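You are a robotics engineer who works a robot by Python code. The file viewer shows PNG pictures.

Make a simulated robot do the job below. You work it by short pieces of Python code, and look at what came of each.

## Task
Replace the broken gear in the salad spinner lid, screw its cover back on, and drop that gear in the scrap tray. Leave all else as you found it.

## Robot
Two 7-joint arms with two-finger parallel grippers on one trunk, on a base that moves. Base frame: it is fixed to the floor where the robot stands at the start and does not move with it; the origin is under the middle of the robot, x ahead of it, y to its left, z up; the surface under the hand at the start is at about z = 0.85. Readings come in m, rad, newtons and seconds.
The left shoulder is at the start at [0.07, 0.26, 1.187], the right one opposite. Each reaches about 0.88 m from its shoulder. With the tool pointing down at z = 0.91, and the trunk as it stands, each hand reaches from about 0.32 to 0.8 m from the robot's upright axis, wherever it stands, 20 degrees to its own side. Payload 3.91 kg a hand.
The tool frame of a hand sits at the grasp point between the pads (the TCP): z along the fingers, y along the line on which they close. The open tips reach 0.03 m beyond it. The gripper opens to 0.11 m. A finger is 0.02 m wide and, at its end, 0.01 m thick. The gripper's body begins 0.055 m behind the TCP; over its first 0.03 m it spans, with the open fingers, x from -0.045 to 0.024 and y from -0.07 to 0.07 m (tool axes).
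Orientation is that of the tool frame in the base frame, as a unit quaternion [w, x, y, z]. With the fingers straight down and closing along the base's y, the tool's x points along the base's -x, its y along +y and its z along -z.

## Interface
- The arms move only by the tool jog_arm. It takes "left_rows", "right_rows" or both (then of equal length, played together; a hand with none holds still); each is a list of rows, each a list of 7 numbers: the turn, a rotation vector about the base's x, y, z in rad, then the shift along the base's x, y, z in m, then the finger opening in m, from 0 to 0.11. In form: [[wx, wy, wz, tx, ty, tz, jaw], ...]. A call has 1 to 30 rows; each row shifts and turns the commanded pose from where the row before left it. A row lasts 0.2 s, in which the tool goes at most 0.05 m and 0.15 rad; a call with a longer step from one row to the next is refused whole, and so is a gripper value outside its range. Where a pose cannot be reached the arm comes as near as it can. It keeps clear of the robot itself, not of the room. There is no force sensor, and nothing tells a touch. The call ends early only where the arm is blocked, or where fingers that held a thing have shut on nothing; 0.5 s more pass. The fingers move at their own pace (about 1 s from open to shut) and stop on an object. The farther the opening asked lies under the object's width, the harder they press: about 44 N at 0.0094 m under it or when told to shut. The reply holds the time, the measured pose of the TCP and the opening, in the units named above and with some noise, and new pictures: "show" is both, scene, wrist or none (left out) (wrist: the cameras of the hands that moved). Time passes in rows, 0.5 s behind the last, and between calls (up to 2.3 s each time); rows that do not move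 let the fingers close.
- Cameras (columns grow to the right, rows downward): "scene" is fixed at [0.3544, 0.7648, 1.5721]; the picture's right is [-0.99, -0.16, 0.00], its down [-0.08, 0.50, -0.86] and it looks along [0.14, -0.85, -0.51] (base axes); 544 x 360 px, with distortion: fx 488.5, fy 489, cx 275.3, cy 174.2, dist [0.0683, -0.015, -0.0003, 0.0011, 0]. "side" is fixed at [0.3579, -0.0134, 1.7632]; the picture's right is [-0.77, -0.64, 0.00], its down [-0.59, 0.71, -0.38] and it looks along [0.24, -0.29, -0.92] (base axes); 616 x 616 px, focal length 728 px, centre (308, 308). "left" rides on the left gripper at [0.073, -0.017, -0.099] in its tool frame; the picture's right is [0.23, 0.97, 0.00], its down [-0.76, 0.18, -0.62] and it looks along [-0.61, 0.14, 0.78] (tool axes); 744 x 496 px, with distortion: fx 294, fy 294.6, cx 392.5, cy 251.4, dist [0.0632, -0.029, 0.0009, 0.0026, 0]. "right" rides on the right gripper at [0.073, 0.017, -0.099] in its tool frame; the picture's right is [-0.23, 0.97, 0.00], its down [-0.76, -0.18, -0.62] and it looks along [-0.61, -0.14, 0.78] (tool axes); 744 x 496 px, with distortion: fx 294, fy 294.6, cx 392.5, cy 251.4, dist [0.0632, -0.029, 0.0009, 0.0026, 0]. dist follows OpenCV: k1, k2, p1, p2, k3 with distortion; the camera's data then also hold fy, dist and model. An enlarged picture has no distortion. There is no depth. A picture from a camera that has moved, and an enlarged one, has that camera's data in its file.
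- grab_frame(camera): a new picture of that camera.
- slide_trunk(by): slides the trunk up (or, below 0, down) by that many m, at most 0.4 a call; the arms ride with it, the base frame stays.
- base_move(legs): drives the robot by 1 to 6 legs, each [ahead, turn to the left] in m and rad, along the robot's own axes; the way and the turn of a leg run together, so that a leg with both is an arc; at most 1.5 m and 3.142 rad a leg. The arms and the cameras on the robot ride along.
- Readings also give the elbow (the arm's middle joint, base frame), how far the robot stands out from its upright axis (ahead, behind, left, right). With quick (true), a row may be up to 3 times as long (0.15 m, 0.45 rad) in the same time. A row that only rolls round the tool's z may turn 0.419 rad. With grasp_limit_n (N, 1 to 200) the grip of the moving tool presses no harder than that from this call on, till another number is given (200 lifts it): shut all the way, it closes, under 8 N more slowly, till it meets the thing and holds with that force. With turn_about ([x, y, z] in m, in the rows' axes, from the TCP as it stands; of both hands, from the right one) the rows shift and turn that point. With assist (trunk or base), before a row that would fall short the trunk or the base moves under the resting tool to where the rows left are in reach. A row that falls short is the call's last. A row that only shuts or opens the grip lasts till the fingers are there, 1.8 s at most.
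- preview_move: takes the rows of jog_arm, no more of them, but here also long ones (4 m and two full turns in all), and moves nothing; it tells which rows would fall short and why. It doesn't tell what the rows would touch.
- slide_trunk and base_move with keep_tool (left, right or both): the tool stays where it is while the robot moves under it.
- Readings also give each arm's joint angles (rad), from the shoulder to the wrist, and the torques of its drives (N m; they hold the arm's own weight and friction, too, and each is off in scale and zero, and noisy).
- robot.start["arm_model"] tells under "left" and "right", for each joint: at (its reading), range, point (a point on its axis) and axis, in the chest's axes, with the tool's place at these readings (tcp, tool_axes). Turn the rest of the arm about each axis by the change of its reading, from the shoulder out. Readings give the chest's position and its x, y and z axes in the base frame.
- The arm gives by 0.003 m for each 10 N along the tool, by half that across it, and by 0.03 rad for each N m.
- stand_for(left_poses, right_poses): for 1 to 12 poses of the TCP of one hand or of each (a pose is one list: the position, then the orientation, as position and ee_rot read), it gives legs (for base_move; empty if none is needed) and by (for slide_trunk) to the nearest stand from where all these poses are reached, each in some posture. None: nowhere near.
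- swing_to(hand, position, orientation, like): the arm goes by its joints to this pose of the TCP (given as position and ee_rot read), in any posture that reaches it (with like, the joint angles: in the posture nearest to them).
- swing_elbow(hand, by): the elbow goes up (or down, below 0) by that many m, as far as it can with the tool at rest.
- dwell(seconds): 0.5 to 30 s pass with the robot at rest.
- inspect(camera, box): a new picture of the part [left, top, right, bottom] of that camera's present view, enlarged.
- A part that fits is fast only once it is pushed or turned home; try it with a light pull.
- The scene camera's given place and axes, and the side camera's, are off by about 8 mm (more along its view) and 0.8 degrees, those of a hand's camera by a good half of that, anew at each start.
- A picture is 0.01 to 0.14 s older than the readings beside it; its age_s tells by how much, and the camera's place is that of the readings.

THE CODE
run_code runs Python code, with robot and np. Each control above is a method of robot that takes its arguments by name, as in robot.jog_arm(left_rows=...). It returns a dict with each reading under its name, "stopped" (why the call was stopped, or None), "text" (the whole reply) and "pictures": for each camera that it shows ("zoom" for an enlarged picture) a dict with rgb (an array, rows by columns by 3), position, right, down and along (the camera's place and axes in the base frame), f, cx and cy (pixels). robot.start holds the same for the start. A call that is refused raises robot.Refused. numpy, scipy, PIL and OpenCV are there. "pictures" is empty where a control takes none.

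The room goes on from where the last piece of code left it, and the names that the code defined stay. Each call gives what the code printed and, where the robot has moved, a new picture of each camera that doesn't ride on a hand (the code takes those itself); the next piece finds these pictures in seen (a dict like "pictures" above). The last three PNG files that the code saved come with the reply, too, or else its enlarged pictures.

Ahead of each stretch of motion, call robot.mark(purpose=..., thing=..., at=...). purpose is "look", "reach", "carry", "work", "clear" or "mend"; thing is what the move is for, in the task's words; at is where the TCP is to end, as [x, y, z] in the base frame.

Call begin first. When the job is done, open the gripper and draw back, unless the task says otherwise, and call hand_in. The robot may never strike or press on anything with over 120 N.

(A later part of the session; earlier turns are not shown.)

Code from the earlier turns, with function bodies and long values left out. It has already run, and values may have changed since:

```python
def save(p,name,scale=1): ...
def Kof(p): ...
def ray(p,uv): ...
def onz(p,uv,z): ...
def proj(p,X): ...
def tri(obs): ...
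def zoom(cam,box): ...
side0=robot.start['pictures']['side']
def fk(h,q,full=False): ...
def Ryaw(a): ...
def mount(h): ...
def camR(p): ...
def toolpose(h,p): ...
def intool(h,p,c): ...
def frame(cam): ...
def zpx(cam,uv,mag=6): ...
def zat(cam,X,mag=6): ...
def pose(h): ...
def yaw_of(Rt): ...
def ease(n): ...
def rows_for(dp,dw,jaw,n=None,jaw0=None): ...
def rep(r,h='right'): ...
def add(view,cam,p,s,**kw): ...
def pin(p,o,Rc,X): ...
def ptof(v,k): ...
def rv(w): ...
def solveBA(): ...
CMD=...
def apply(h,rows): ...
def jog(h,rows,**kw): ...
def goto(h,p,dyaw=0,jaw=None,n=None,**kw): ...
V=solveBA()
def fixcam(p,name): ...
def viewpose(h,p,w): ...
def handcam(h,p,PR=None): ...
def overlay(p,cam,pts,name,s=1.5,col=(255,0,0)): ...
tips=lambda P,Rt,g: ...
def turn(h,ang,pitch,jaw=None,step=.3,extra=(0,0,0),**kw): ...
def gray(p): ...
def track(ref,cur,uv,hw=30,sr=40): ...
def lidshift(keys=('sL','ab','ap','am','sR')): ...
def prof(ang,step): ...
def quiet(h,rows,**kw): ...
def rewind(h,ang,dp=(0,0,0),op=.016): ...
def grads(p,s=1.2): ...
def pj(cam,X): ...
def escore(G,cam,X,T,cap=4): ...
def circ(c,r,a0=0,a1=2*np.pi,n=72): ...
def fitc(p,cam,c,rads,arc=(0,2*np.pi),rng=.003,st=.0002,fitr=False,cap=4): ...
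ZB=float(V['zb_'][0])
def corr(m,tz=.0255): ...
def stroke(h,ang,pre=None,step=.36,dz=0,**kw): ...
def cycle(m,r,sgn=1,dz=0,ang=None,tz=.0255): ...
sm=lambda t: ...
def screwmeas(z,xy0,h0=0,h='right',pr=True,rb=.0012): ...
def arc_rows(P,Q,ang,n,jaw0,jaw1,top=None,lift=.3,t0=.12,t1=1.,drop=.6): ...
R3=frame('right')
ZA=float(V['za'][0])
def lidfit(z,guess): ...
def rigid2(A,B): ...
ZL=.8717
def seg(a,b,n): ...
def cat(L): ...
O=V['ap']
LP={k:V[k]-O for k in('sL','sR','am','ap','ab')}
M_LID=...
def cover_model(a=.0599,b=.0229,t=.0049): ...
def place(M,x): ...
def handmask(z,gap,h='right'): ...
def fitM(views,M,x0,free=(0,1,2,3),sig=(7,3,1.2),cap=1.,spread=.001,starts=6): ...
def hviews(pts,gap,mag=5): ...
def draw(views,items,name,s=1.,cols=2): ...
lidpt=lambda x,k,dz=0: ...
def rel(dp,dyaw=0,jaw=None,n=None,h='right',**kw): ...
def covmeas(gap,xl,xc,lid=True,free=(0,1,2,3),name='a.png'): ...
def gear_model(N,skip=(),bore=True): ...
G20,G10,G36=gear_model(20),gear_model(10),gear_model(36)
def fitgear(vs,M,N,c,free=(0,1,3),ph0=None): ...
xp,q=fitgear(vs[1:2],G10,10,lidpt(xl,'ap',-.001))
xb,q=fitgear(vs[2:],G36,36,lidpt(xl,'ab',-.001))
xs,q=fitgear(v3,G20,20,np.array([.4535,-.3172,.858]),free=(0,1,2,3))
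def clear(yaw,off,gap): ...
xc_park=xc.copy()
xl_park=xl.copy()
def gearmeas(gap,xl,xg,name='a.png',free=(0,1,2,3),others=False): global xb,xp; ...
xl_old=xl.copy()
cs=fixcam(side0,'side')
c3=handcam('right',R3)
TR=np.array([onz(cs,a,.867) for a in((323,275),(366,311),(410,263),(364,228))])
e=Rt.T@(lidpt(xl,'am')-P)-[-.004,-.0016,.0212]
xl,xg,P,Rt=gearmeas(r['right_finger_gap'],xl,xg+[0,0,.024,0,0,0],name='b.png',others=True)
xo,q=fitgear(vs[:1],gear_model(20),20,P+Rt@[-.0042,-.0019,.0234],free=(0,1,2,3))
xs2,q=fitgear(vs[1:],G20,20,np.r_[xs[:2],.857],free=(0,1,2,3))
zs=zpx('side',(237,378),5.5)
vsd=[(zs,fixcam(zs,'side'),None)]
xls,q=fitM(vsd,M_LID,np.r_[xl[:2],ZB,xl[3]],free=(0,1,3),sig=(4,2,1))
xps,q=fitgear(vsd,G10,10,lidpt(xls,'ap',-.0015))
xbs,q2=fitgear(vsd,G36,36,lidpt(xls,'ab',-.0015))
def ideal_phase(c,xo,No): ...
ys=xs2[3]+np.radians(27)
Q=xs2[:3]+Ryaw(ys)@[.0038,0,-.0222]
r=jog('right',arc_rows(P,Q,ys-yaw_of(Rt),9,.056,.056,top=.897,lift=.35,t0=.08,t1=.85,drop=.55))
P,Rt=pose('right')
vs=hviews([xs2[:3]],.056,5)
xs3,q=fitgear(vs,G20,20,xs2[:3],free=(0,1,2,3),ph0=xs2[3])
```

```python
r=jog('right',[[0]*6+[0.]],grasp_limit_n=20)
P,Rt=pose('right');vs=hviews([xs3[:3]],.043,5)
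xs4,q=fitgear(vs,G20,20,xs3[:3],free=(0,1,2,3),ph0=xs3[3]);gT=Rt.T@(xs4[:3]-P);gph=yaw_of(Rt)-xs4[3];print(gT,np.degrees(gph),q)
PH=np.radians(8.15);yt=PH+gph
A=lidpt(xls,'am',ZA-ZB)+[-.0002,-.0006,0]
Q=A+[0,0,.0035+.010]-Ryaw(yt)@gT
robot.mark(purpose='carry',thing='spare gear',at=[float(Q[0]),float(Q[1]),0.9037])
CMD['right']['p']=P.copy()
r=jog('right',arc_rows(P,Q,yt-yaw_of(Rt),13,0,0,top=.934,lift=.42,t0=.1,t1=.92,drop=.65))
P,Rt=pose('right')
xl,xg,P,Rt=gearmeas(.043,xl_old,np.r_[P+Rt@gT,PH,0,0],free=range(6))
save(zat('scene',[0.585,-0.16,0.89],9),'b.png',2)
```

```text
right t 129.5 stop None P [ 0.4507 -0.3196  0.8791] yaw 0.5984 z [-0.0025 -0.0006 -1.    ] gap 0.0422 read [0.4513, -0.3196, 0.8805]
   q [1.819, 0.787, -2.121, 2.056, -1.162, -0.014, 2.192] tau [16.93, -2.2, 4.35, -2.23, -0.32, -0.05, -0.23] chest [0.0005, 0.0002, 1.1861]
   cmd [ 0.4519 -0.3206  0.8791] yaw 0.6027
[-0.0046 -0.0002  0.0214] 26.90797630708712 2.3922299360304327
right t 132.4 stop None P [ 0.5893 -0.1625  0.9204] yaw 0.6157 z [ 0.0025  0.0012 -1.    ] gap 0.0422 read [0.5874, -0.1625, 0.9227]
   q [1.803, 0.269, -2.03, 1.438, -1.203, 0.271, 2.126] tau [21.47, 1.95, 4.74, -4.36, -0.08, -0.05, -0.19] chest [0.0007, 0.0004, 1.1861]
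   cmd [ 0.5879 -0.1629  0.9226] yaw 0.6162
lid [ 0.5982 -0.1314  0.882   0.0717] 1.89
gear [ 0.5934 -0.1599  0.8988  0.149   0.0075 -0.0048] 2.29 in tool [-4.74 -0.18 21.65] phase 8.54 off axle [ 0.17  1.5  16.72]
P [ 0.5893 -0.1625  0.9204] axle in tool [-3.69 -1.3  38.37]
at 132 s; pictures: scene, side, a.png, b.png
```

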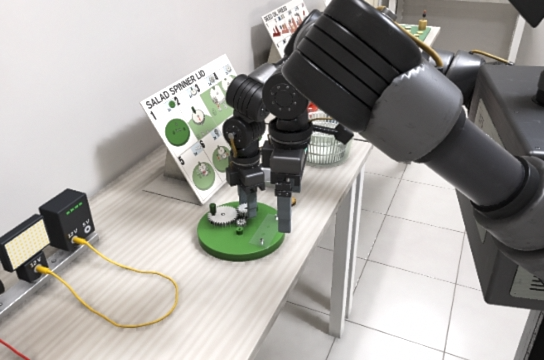

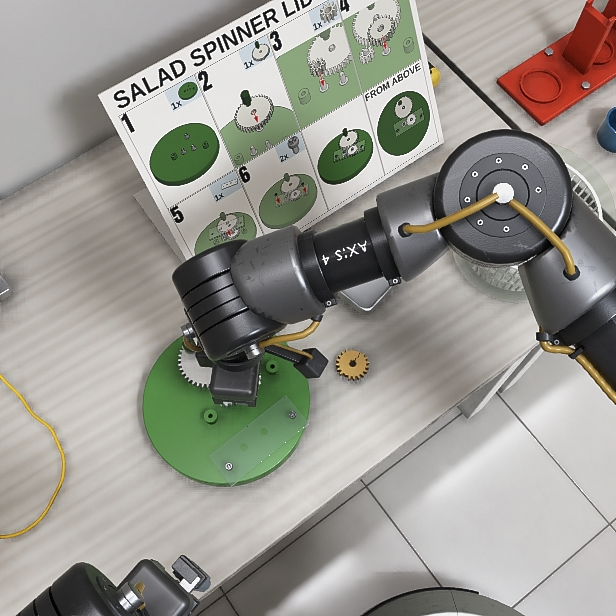

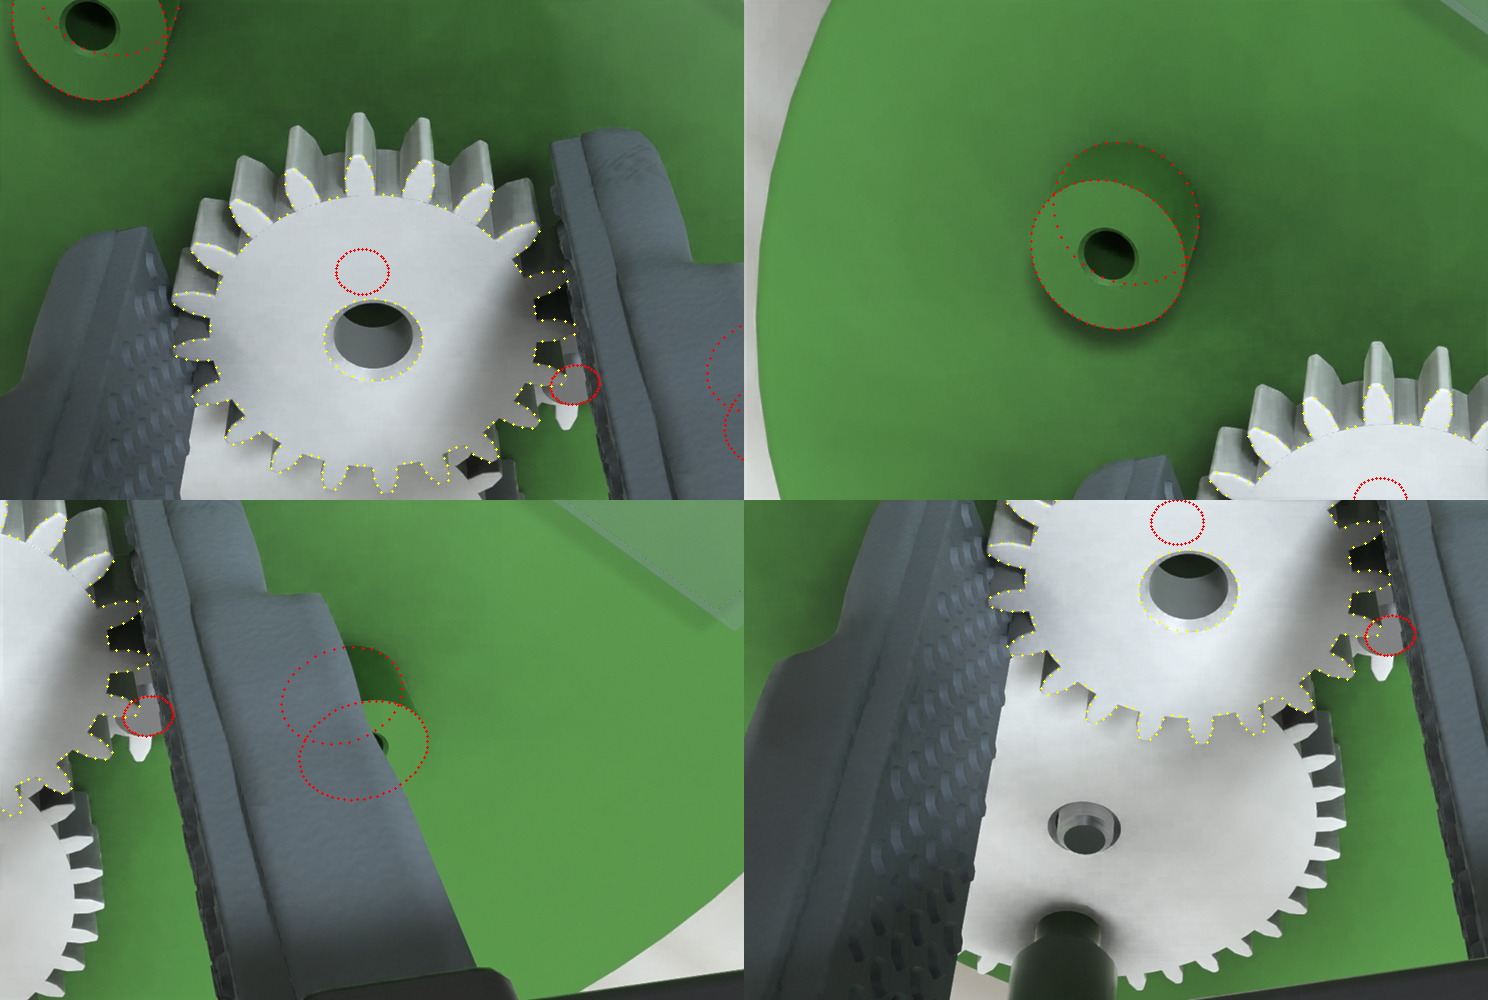

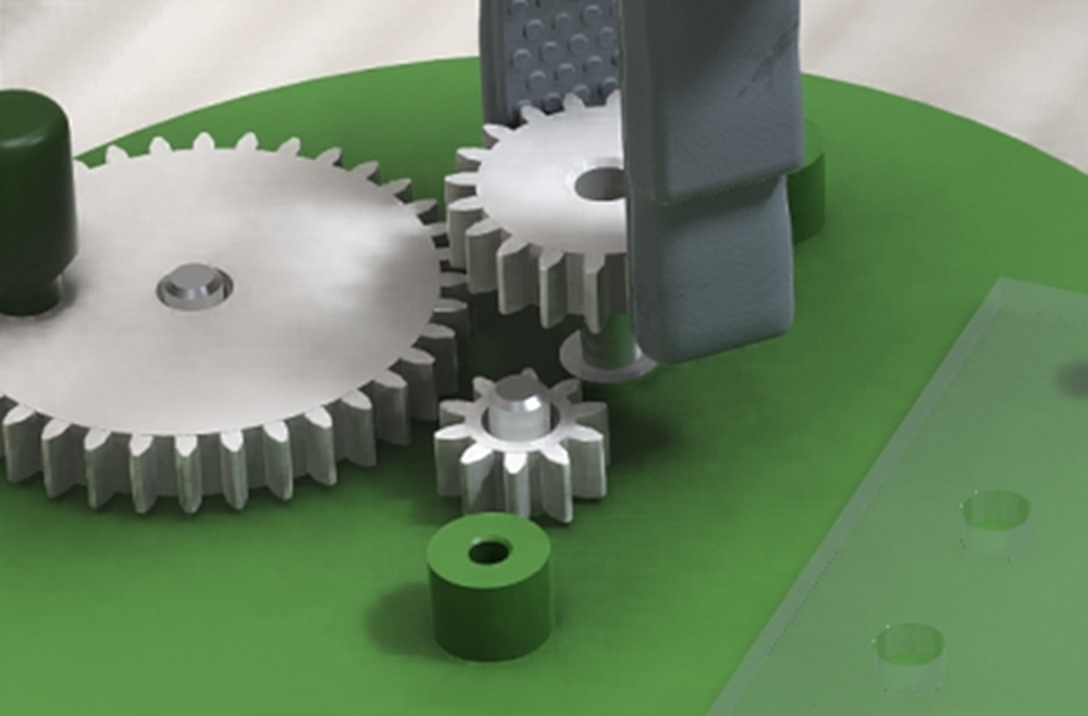

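```python
robot.mark(purpose='work',thing='spare gear',at=[0.5885,-0.1638,0.9037])
rows=[[0,0,-.003,0,-.0009,-.0003,0],[0,0,-.003,0,-.0005,-.0008,0],[0,0,0,0,0,-.0018,0],[0,0,0,0,0,-.002,0],[0,0,0,0,0,-.0015,0]]
r=jog('right',rows)
P,Rt=pose('right')
xl,xg,P,Rt=gearmeas(.043,xl,np.r_[P+Rt@gT,PH,0,0])
save(zat('scene',[0.585,-0.16,0.89],9),'b.png',2)
```

```text
right t 133.7 stop None P [ 0.5876 -0.1639  0.9151] yaw 0.6063 z [ 0.0026  0.0028 -1.    ] gap 0.0422 read [0.588, -0.1642, 0.9169]
   q [1.792, 0.272, -2.03, 1.438, -1.199, 0.26, 2.131] tau [21.3, 1.77, 4.65, -3.31, -0.35, -0.06, -0.11] chest [0.0006, 0.0002, 1.1861]
   cmd [ 0.5879 -0.1643  0.9162] yaw 0.6102
lid [ 0.6011 -0.1323  0.8833 -0.004 ] 1.95
gear [ 0.5914 -0.1615  0.8939  0.1358  0.      0.    ] 2.38 in tool [-4.44 -0.14 21.18] phase 7.78 off axle [-2.46  0.39 10.62]
P [ 0.5876 -0.1639  0.9151] axle in tool [-6.2  -1.88 31.8 ]
at 134 s; pictures: scene, side, a.png, b.png
```

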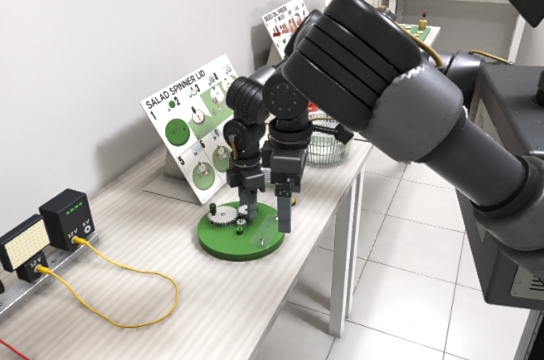

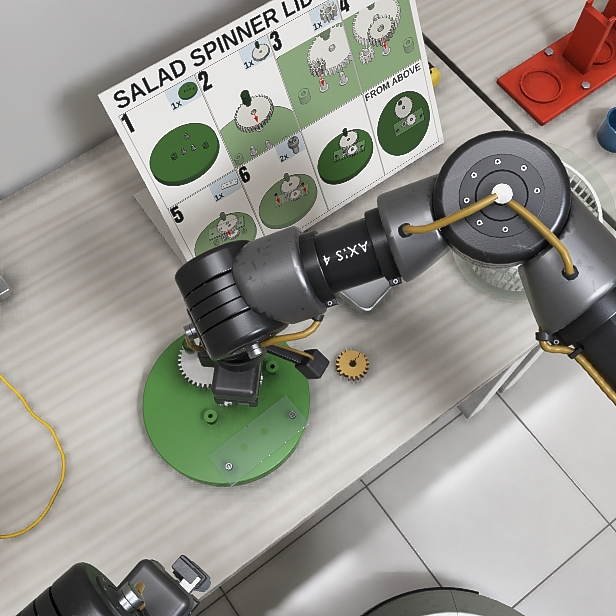

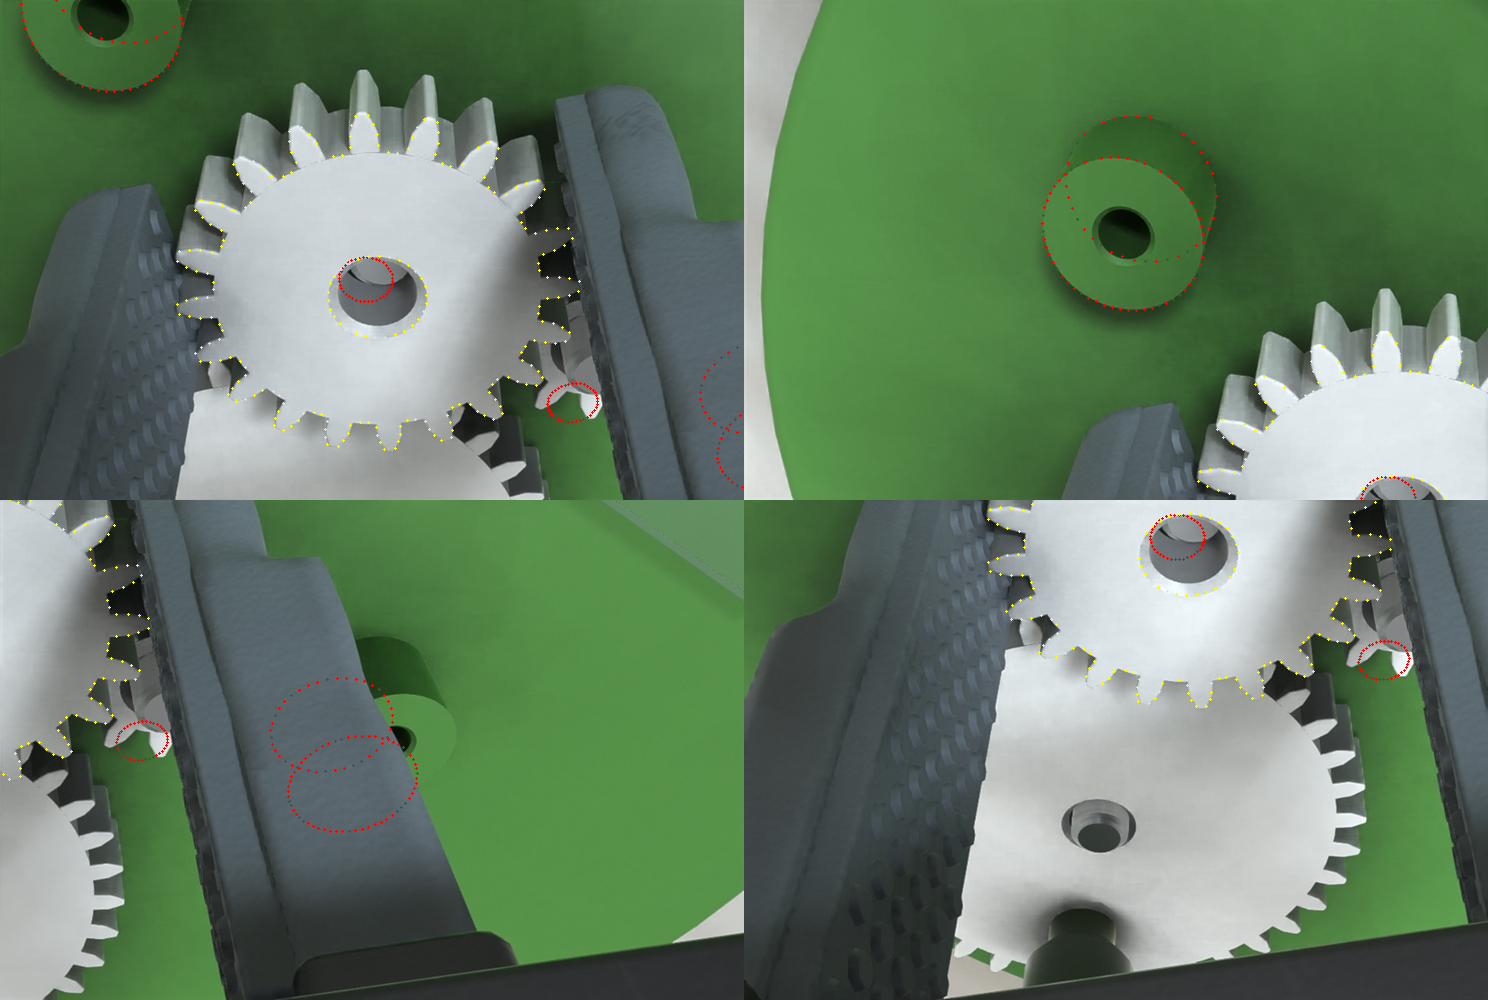

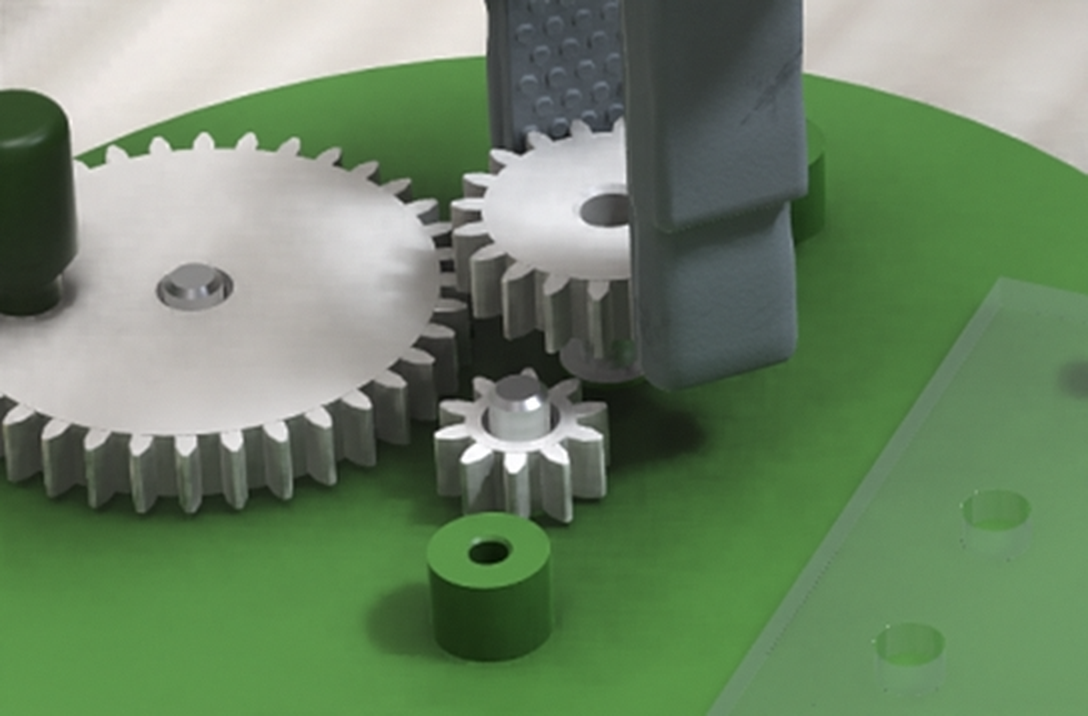

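```python
M_LID=cat([circ(np.r_[LP[k],0],.008,n=60) for k in('sL','sR')]+[circ(np.r_[LP[k],ZL-ZB],.008,n=40) for k in('sL','sR')]+[circ(np.r_[LP[k],ZA-ZB],.003,n=30) for k in('am','ap')]+[circ(np.r_[LP['ab'],V['zb'][0]-ZB],.003,n=30)])
vs=hviews([lidpt(xl_old,k) for k in('am','sR','sL','ab')],.043,4.5)
xl,q=fitM(vs,M_LID,np.r_[.5965,-.1313,.8828,.071],free=(0,1,2),sig=(4,2,1.2));print(xl,q,(xg[:3]-lidpt(xl,'am'))*1e3)
dz=(xl[2]-.0017)-xg[2];print(dz)
r=rel([0,0,dz],dyaw=.004,n=7)
P,Rt=pose('right')
xl,xg,P,Rt=gearmeas(.043,xl,np.r_[P+Rt@gT,PH,0,0],free=range(6))
save(zat('scene',[0.585,-0.16,0.89],9),'b.png',2)
```

```text
[ 0.5967 -0.1307  0.8823  0.071 ] 2.3803122412491673 [-0.2392 -0.7152 11.5832]
-0.013283150839158986
right t 135.2 stop None P [ 0.5878 -0.1638  0.9021] yaw 0.6053 z [ 0.0002  0.0026 -1.    ] gap 0.0422 read [0.5879, -0.1623, 0.9043]
   q [1.78, 0.264, -2.061, 1.435, -1.161, 0.257, 2.138] tau [22.14, 0.04, 4.16, -4.81, -0.36, -0.11, -0.22] chest [0.0008, 0.0003, 1.186]
   cmd [ 0.5879 -0.1643  0.9029] yaw 0.6142
lid [ 0.5962 -0.1312  0.8826  0.069 ] 2.50
gear [ 0.5917 -0.1613  0.8806  0.1358  0.0064 -0.005 ] 2.77 in tool [-4.65 -0.19 21.48] phase 7.78 off axle [ 0.65 -0.   -1.94]
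P [ 0.5878 -0.1638  0.9021] axle in tool [-4.13  0.19 19.54]
at 135 s; pictures: scene, side, a.png, b.png
```

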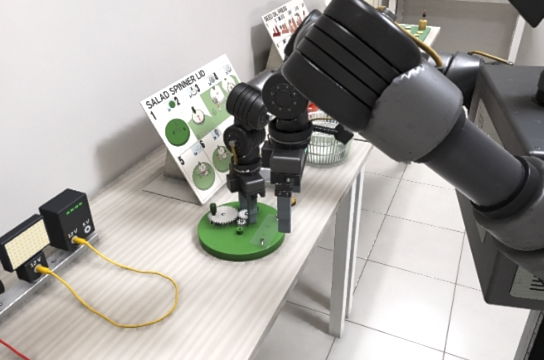

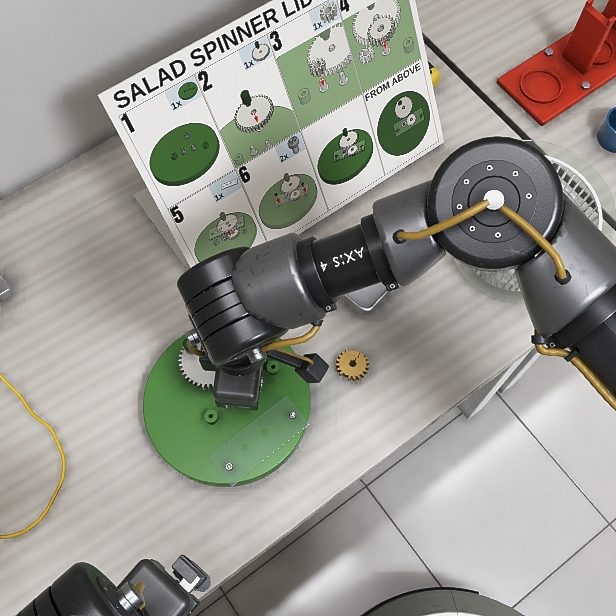

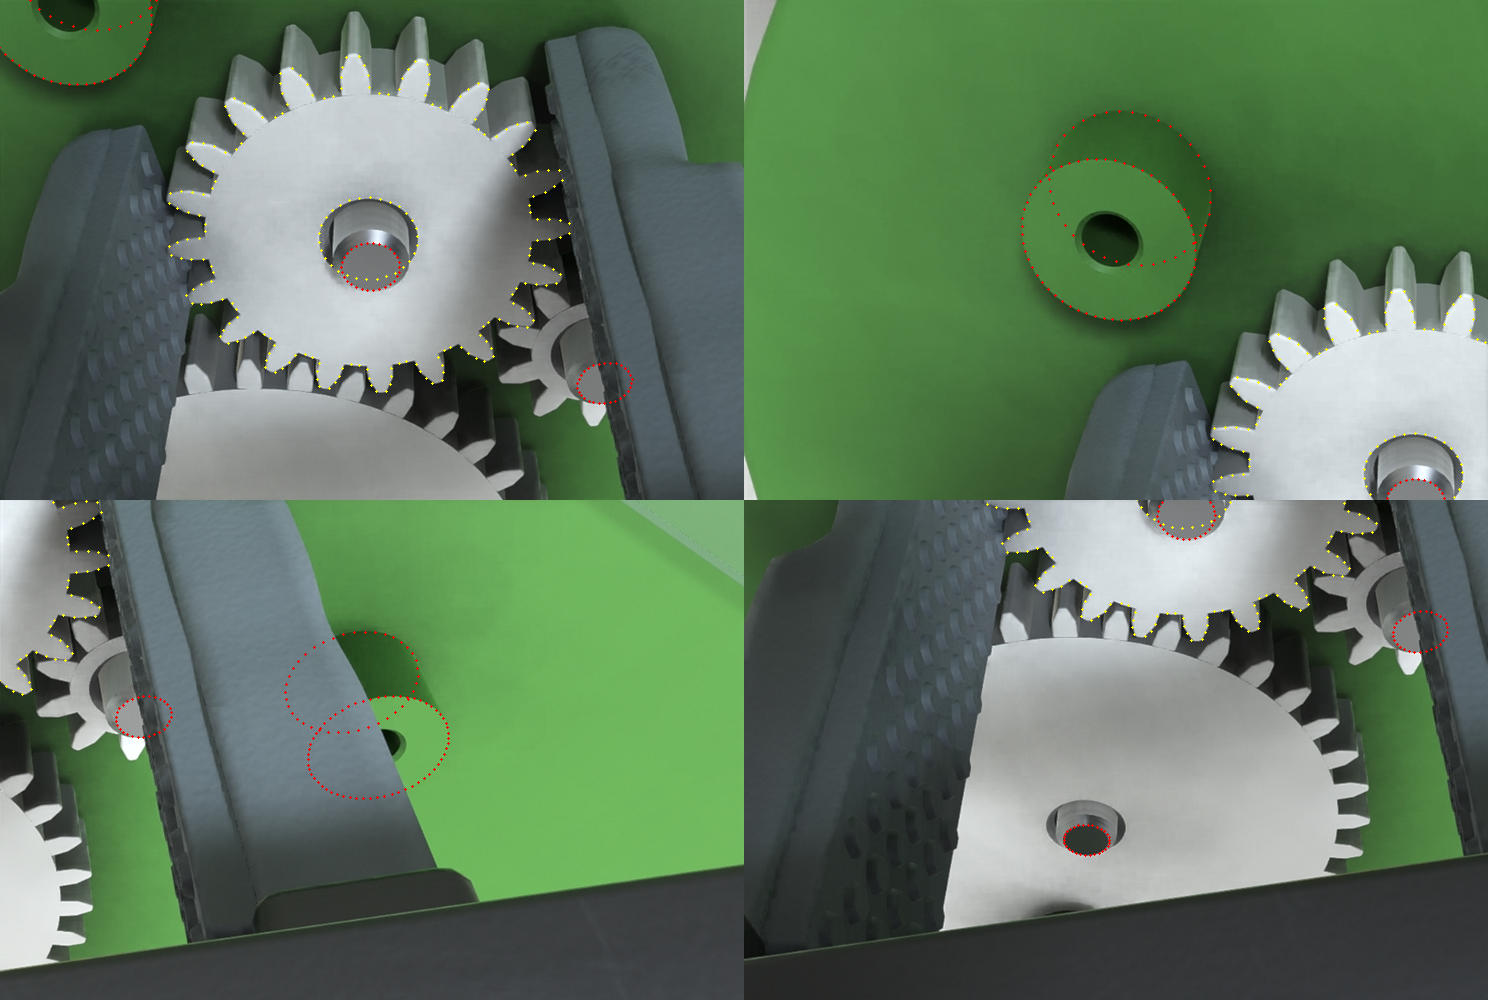

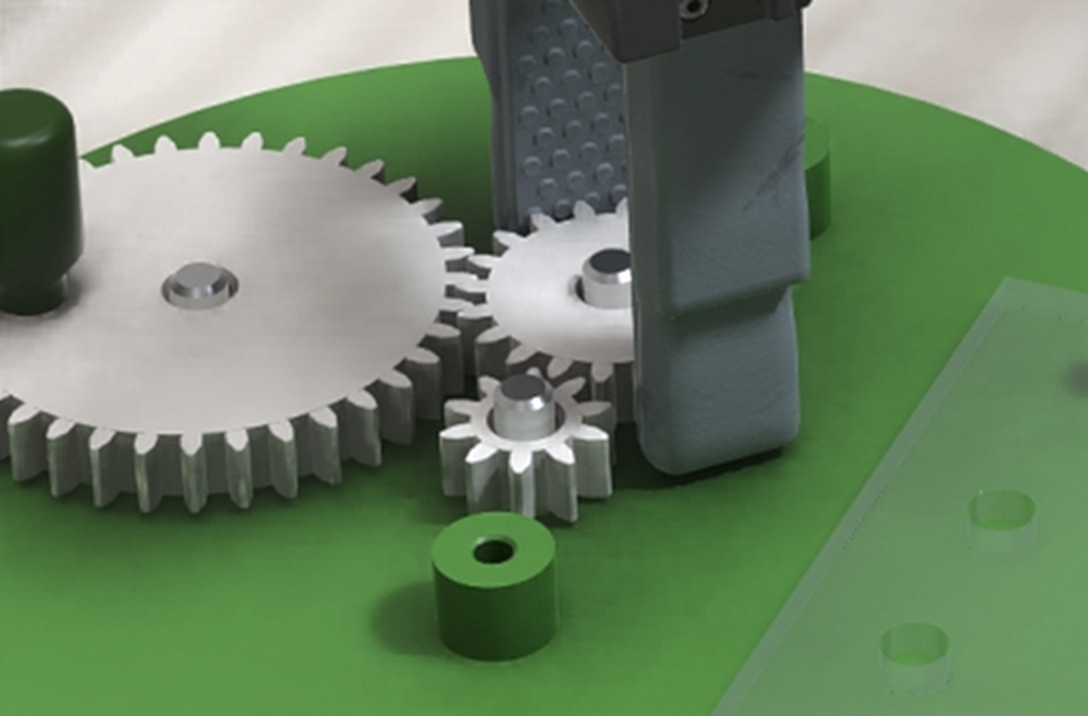

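```python
th_=xl[3]-xl_park[3]
xc=np.r_[xl[:3]+rv([0,0,th_])@(xc_park[:3]-xl_park[:3]),xc_park[3]+th_];xc[2]=xl[2]+ZL-ZB
Q=xc[:3]+[0,0,.0325]
robot.mark(purpose='clear',thing='spare gear',at=[float(P[0]),float(P[1]),0.928])
r=quiet('right',[[0]*6+[.052]])
robot.mark(purpose='reach',thing='cover',at=list(map(float,Q)))
CMD['right']['p']=P.copy()
rows=arc_rows(P,Q,0,16,.052,.058,top=.93,lift=.27,t0=.17,t1=.78,drop=.66)
wy=np.r_[0,0,0,.4,.85,1,1,1,1,.85,.55,.25,0,0,0,0];wy=wy/wy.sum()*(xc[3]-yaw_of(Rt))
for w,d in zip(rows,wy): w[2]=d
r=jog('right',rows)
xl,xc,P,Rt=covmeas(.058,xl,xc,lid=False)
vs=hviews([lidpt(xl,k) for k in('am','sR','sL')],.058,4.5)
xl,q=fitM(vs,M_LID,xl);print(xl,q)
save(vs[0][0],'b.png',1.5)
```

```text
right t 139.4 stop None P [ 0.5308 -0.1199  0.9029] yaw 1.3859 z [ 0.0025 -0.0022 -1.    ] gap 0.0562 read [0.5298, -0.1195, 0.9036]
   q [1.831, 0.216, -2.079, 1.679, -1.098, 0.204, 1.63] tau [20.81, 1.37, 5.31, -4.4, -0.19, -0.13, -0.22] chest [0.0007, 0.0003, 1.1861]
   cmd [ 0.5291 -0.1189  0.9031] yaw 1.3896
cover [ 0.531  -0.1192  0.8704  1.3807] 2.93
P [ 0.5308 -0.1199  0.9029] cover in tool [-0.79 -0.07 32.48] dyaw -0.0052
[ 0.5974 -0.1317  0.8828  0.0702] 2.540046840405639
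at 139 s; pictures: scene, side, a.png, b.png
```

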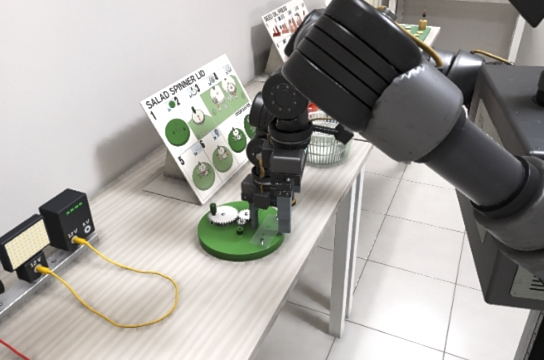

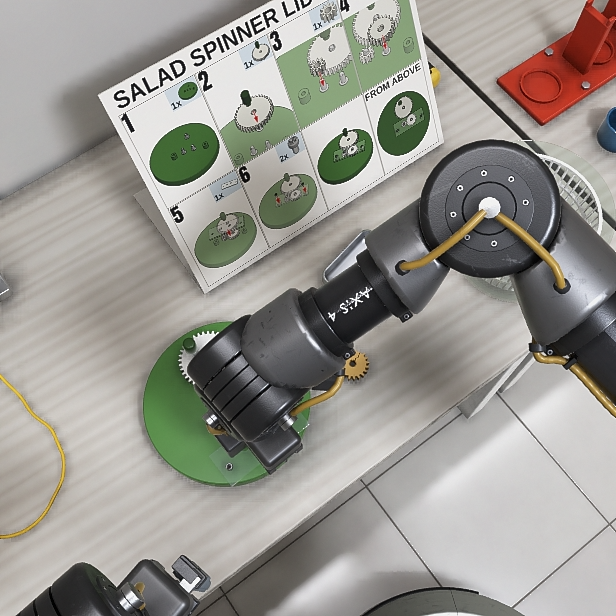

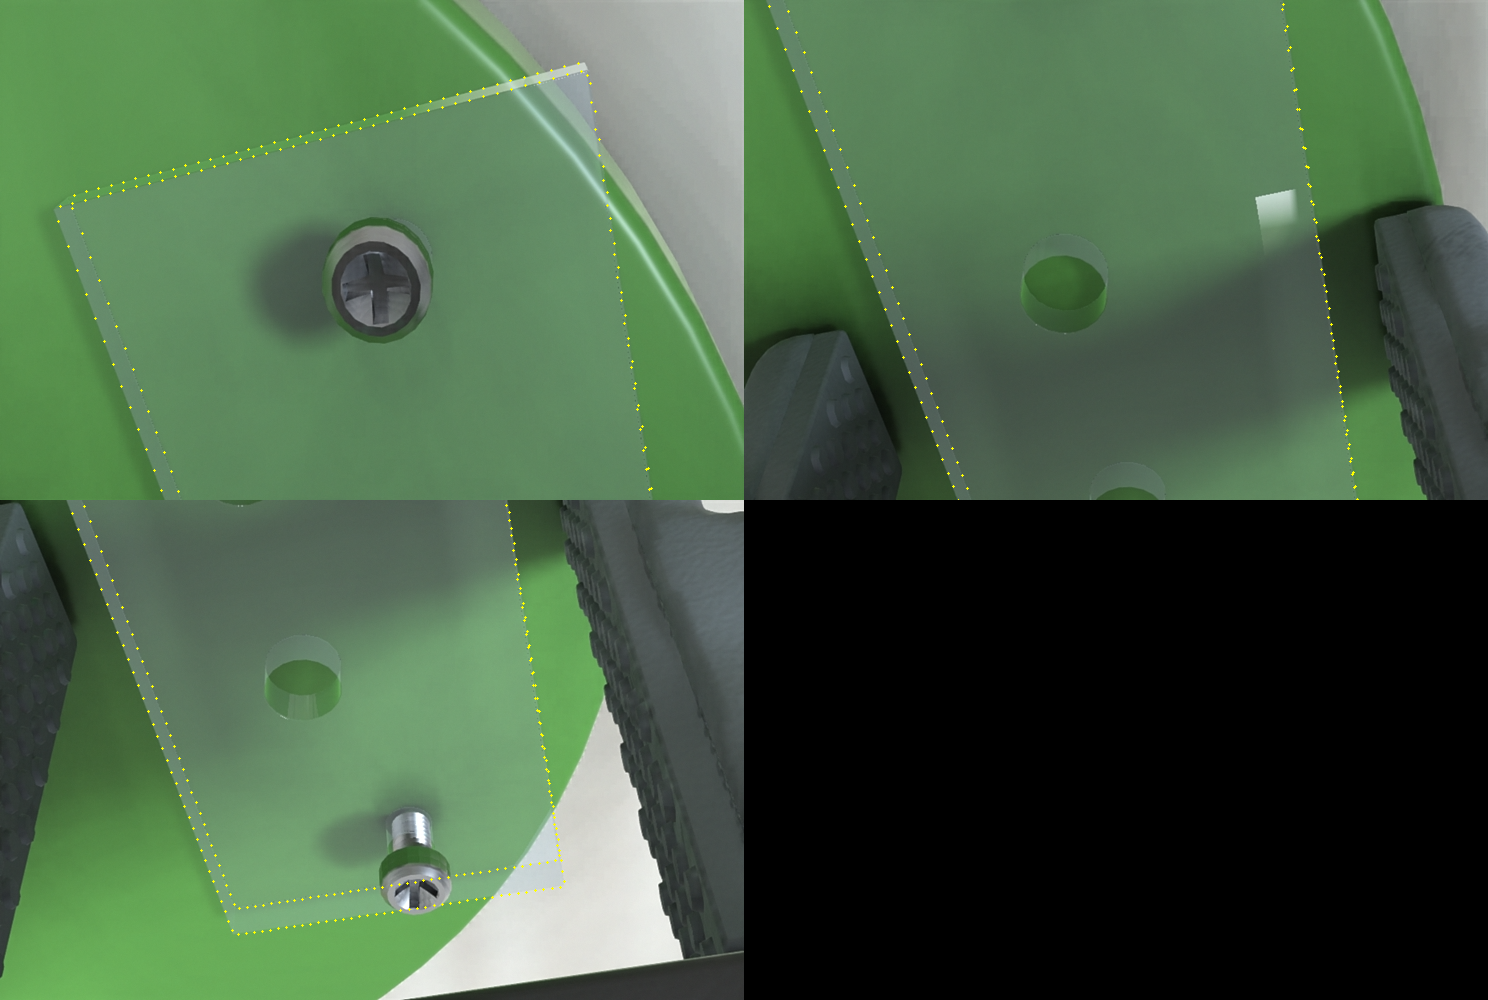

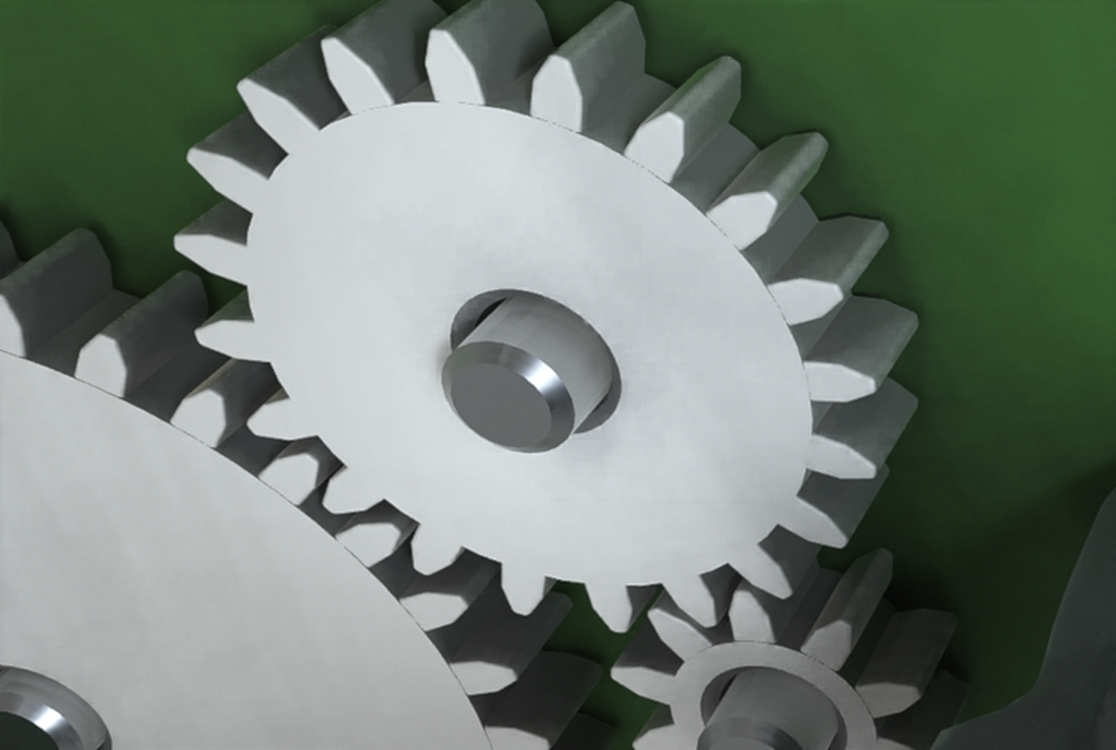

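```python
c0=np.mean([V[k] for k in('NL','NR','FL','FR')],0)-O;u0=V['NL']+V['FL']-V['NR']-V['FR'];y0=np.arctan2(u0[1],u0[0])
ys_=np.arctan2(*(V['sL']-V['sR'])[::-1]);print(c0,y0,ys_)
HOLE={k:(rv([0,0,-y0])@np.r_[LP[k]-c0,0])[:2] for k in('sL','ap','am','sR')};print(HOLE)
for k in('ap','am'):
    X=xc[:3]+rv([0,0,xc[3]])@np.r_[HOLE[k],0];v=hviews([X],.058,6)
    Mh=cat([circ([0,0,zz],.0045,n=50) for zz in(0,.0049)]);xh,q=fitM(v,Mh,np.r_[X,0],free=(0,1),sig=(4,2,1.2),cap=.5);print(k,rv([0,0,-xc[3]])@(xh[:3]-xc[:3]),q)
covnom=lambda xl:np.r_[xl[:3]+rv([0,0,xl[3]])@np.r_[c0,0],xl[3]+y0]
r=jog('right',[[0,0,-.003,0,.0003,-.001,.052],[0,0,-.002,0,.0003,-.0008,.052],[0]*6+[0.]],grasp_limit_n=20)
_,xc2,P,Rt=covmeas(.045,xl,xc,lid=False)
assert .043<r['right_finger_gap']<.047
cT=Rt.T@(xc2[:3]-P);cy=xc2[3]-yaw_of(Rt)
N=covnom(xl);dyaw=N[3]-xc2[3];Q=N[:3]+[0,0,.0075]-Ryaw(N[3]-cy)@cT
robot.mark(purpose='carry',thing='cover',at=[float(Q[0]),float(Q[1]),0.9142])
CMD['right']['p']=P.copy()
r=jog('right',arc_rows(P,Q,dyaw,13,0,0,top=Q[2]+.005,lift=.45,t0=.25,t1=.92,drop=.7))
P,Rt=pose('right')
xl,xc,P,Rt=covmeas(.045,xl,np.r_[P+Rt@cT,yaw_of(Rt)+cy,0,0],free=range(6),name='a.png')
print('to nominal',(covnom(xl)-xc[:4])*1e3)
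save(zat('scene',[0.578,-0.15,0.9],8),'b.png',2)
```

```text
[-0.0085 -0.0185] 1.33080219103194 1.3300631969719348
{'sL': array([0.0488, 0.004 ]), 'ap': array([ 0.02  , -0.0039]), 'am': array([-0.0105, -0.0039]), 'sR': array([-0.0489,  0.0041])}
ap [ 0.0198 -0.0041  0.    ] 2.8250906650065524
am [-0.0106 -0.004   0.    ] 2.9035695836274034
right t 140.7 stop None P [ 0.5293 -0.1184  0.902 ] yaw 1.3790 z [ 0.0005 -0.001  -1.    ] gap 0.0457 read [0.5304, -0.1177, 0.9036]
   q [1.826, 0.215, -2.077, 1.676, -1.1, 0.201, 1.635] tau [21.16, 1.47, 4.37, -3.67, -0.27, 0.09, -0.24] chest [0.0006, 0.0003, 1.1861]
   cmd [ 0.5291 -0.1183  0.9013] yaw 1.3846
cover [ 0.5292 -0.1188  0.8709  1.3823] 2.93
P [ 0.5293 -0.1184  0.902 ] cover in tool [ 0.42  0.11 31.15] dyaw 0.0032
right t 143.6 stop None P [ 0.5913 -0.1515  0.9205] yaw 1.4000 z [-0.0016 -0.0008 -1.    ] gap 0.0452 read [0.5914, -0.1514, 0.9222]
   q [1.85, 0.211, -2.145, 1.429, -1.096, 0.34, 1.393] tau [22.37, 0.19, 4.17, -6.01, -0.08, -0.09, -0.2] chest [0.0002, -0.0003, 1.1883]
   cmd [ 0.5904 -0.1504  0.9215] yaw 1.4034
lid [ 0.5969 -0.131   0.8823  0.0715] 1.97
cover [ 0.5911 -0.152   0.8895  1.4018 -0.004   0.0018] 3.05
P [ 0.5913 -0.1515  0.9205] cover in tool [ 0.44  0.03 31.02] dyaw 0.0018
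to nominal [-1.3944  1.9376 -7.1389  0.5209]
at 144 s; pictures: scene, side, a.png, b.png
```

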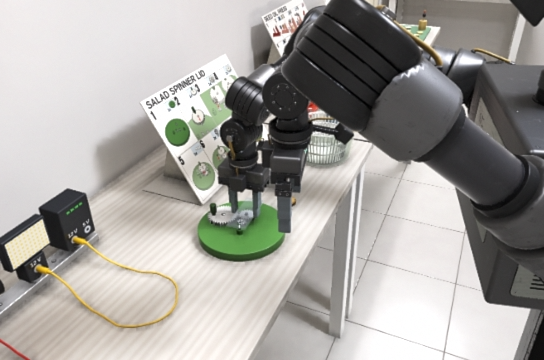

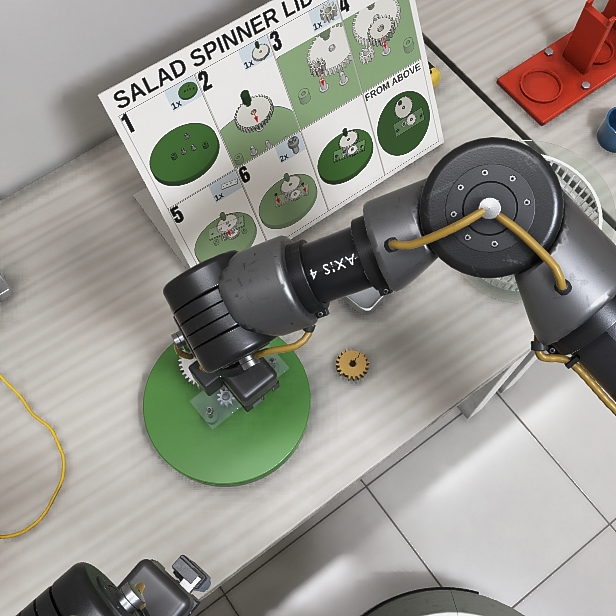

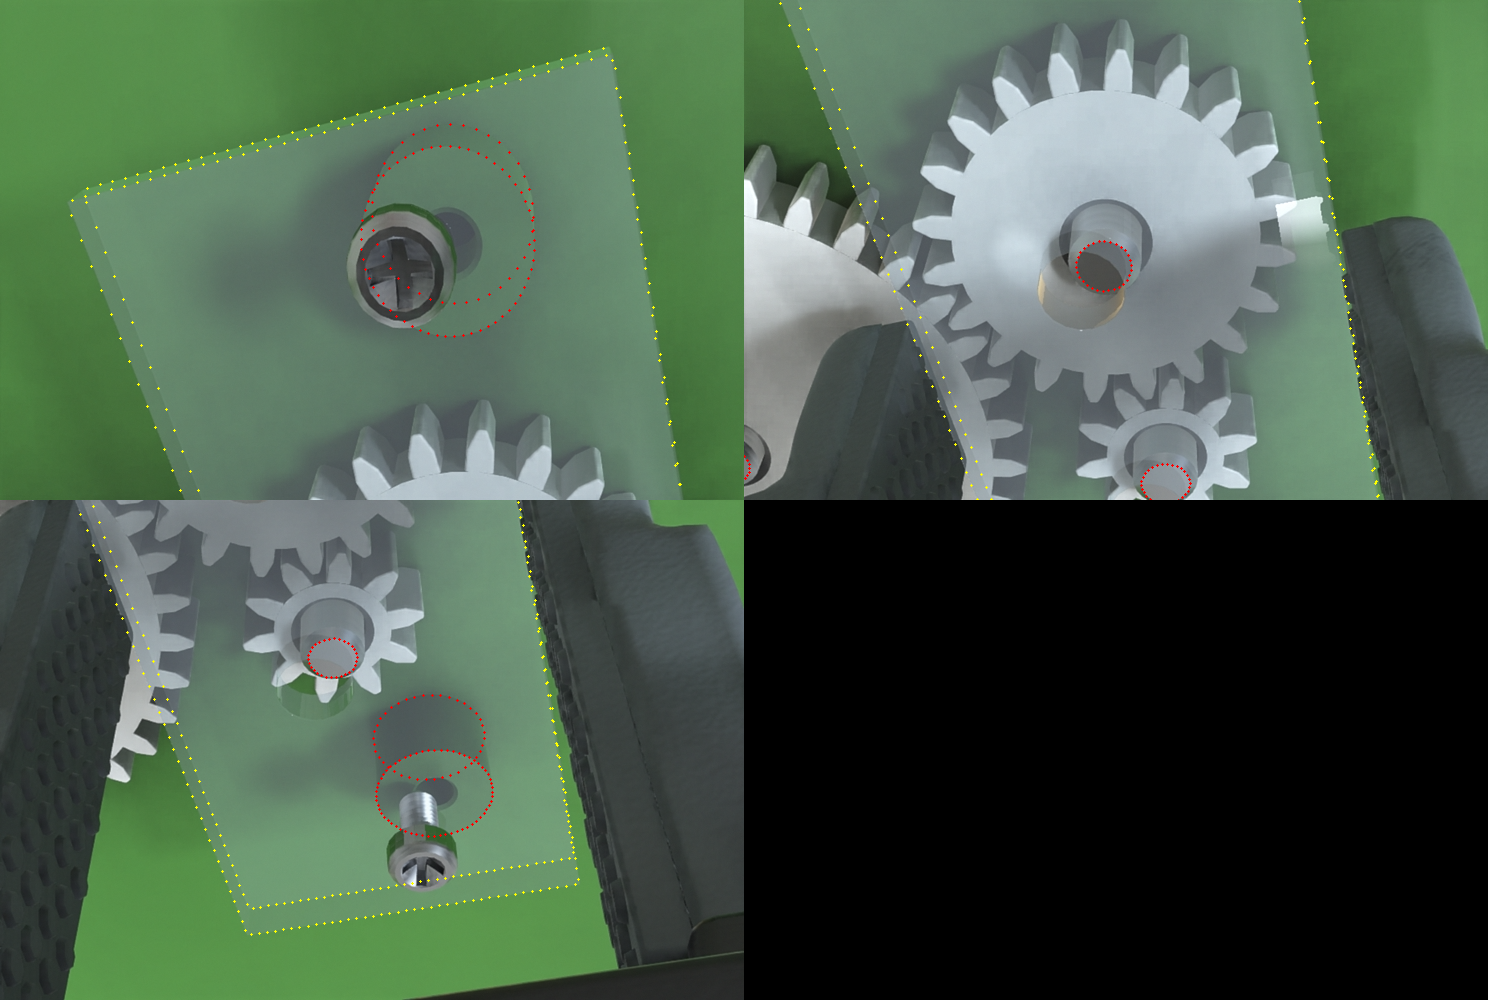

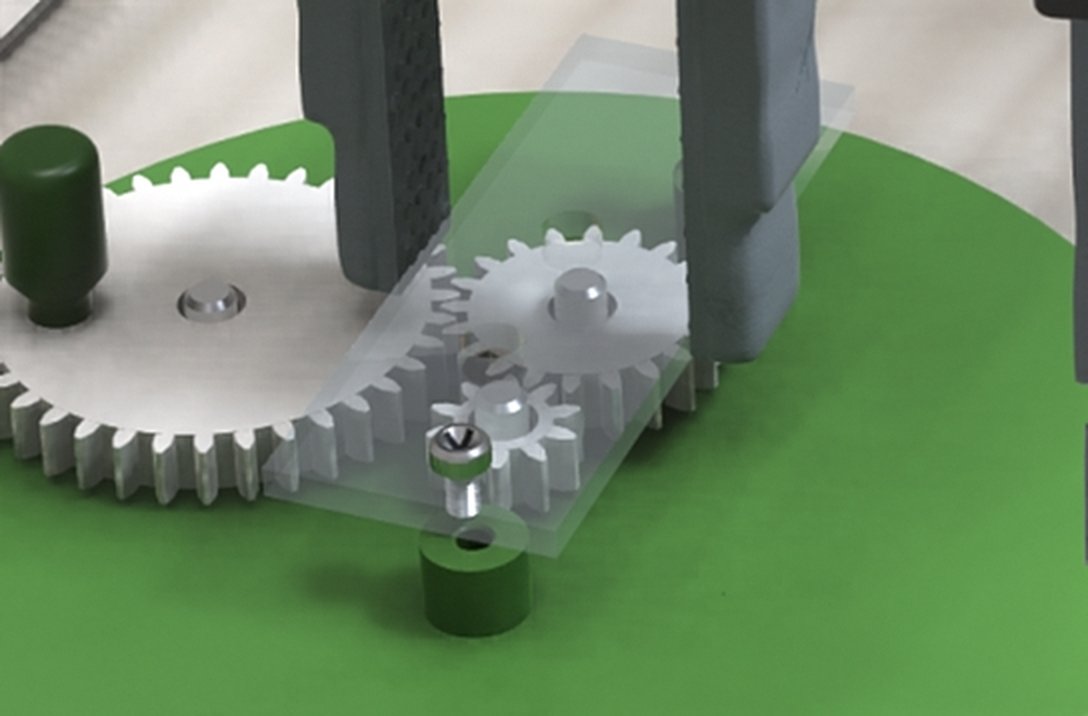

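```python
d=covnom(xl)-xc[:4]
r=rel([d[0],d[1],-.0018],d[3],n=3)
P,Rt=pose('right')
xl,xc,P,Rt=covmeas(.045,xl,np.r_[P+Rt@cT,yaw_of(Rt)+cy,0,0],free=range(6),name='a.png')
d=covnom(xl)-xc[:4];print('to nominal',d*1e3)
if np.linalg.norm(d[:2])<.0012:
    rows=rows_for([0,0,d[2]],[0,0,0],0,n=6)
    for k,w in zip((.6,.4),rows): w[2]=d[3]*k;w[3]=d[0]*k;w[4]=d[1]*k
    r=jog('right',rows)
    P,Rt=pose('right')
    xl,xc,P,Rt=covmeas(.045,xl,np.r_[P+Rt@cT,yaw_of(Rt)+cy,0,0],free=range(6),name='a.png')
    d=covnom(xl)-xc[:4];print('to nominal',d*1e3)
save(zat('scene',[0.578,-0.15,0.9],8),'b.png',2)
```

```text
right t 144.4 stop None P [ 0.5884 -0.1483  0.9192] yaw 1.3993 z [ 0.0011 -0.001  -1.    ] gap 0.0452 read [0.5889, -0.1485, 0.9206]
   q [1.847, 0.209, -2.142, 1.438, -1.096, 0.333, 1.403] tau [21.54, 1.06, 4.45, -5.02, -0.3, -0.13, -0.18] chest [0.0003, -0.0001, 1.1883]
   cmd [ 0.589  -0.1484  0.9197] yaw 1.4039
lid [ 0.5963 -0.1309  0.883   0.0703] 1.95
cover [ 0.5883 -0.1488  0.8881  1.401  -0.0036 -0.0003] 3.12
P [ 0.5884 -0.1483  0.9192] cover in tool [ 0.44  0.02 31.03] dyaw 0.0017
to nominal [ 0.8125 -1.1428 -5.1479  0.1074]
at 145 s; pictures: scene, side, a.png, b.png
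```

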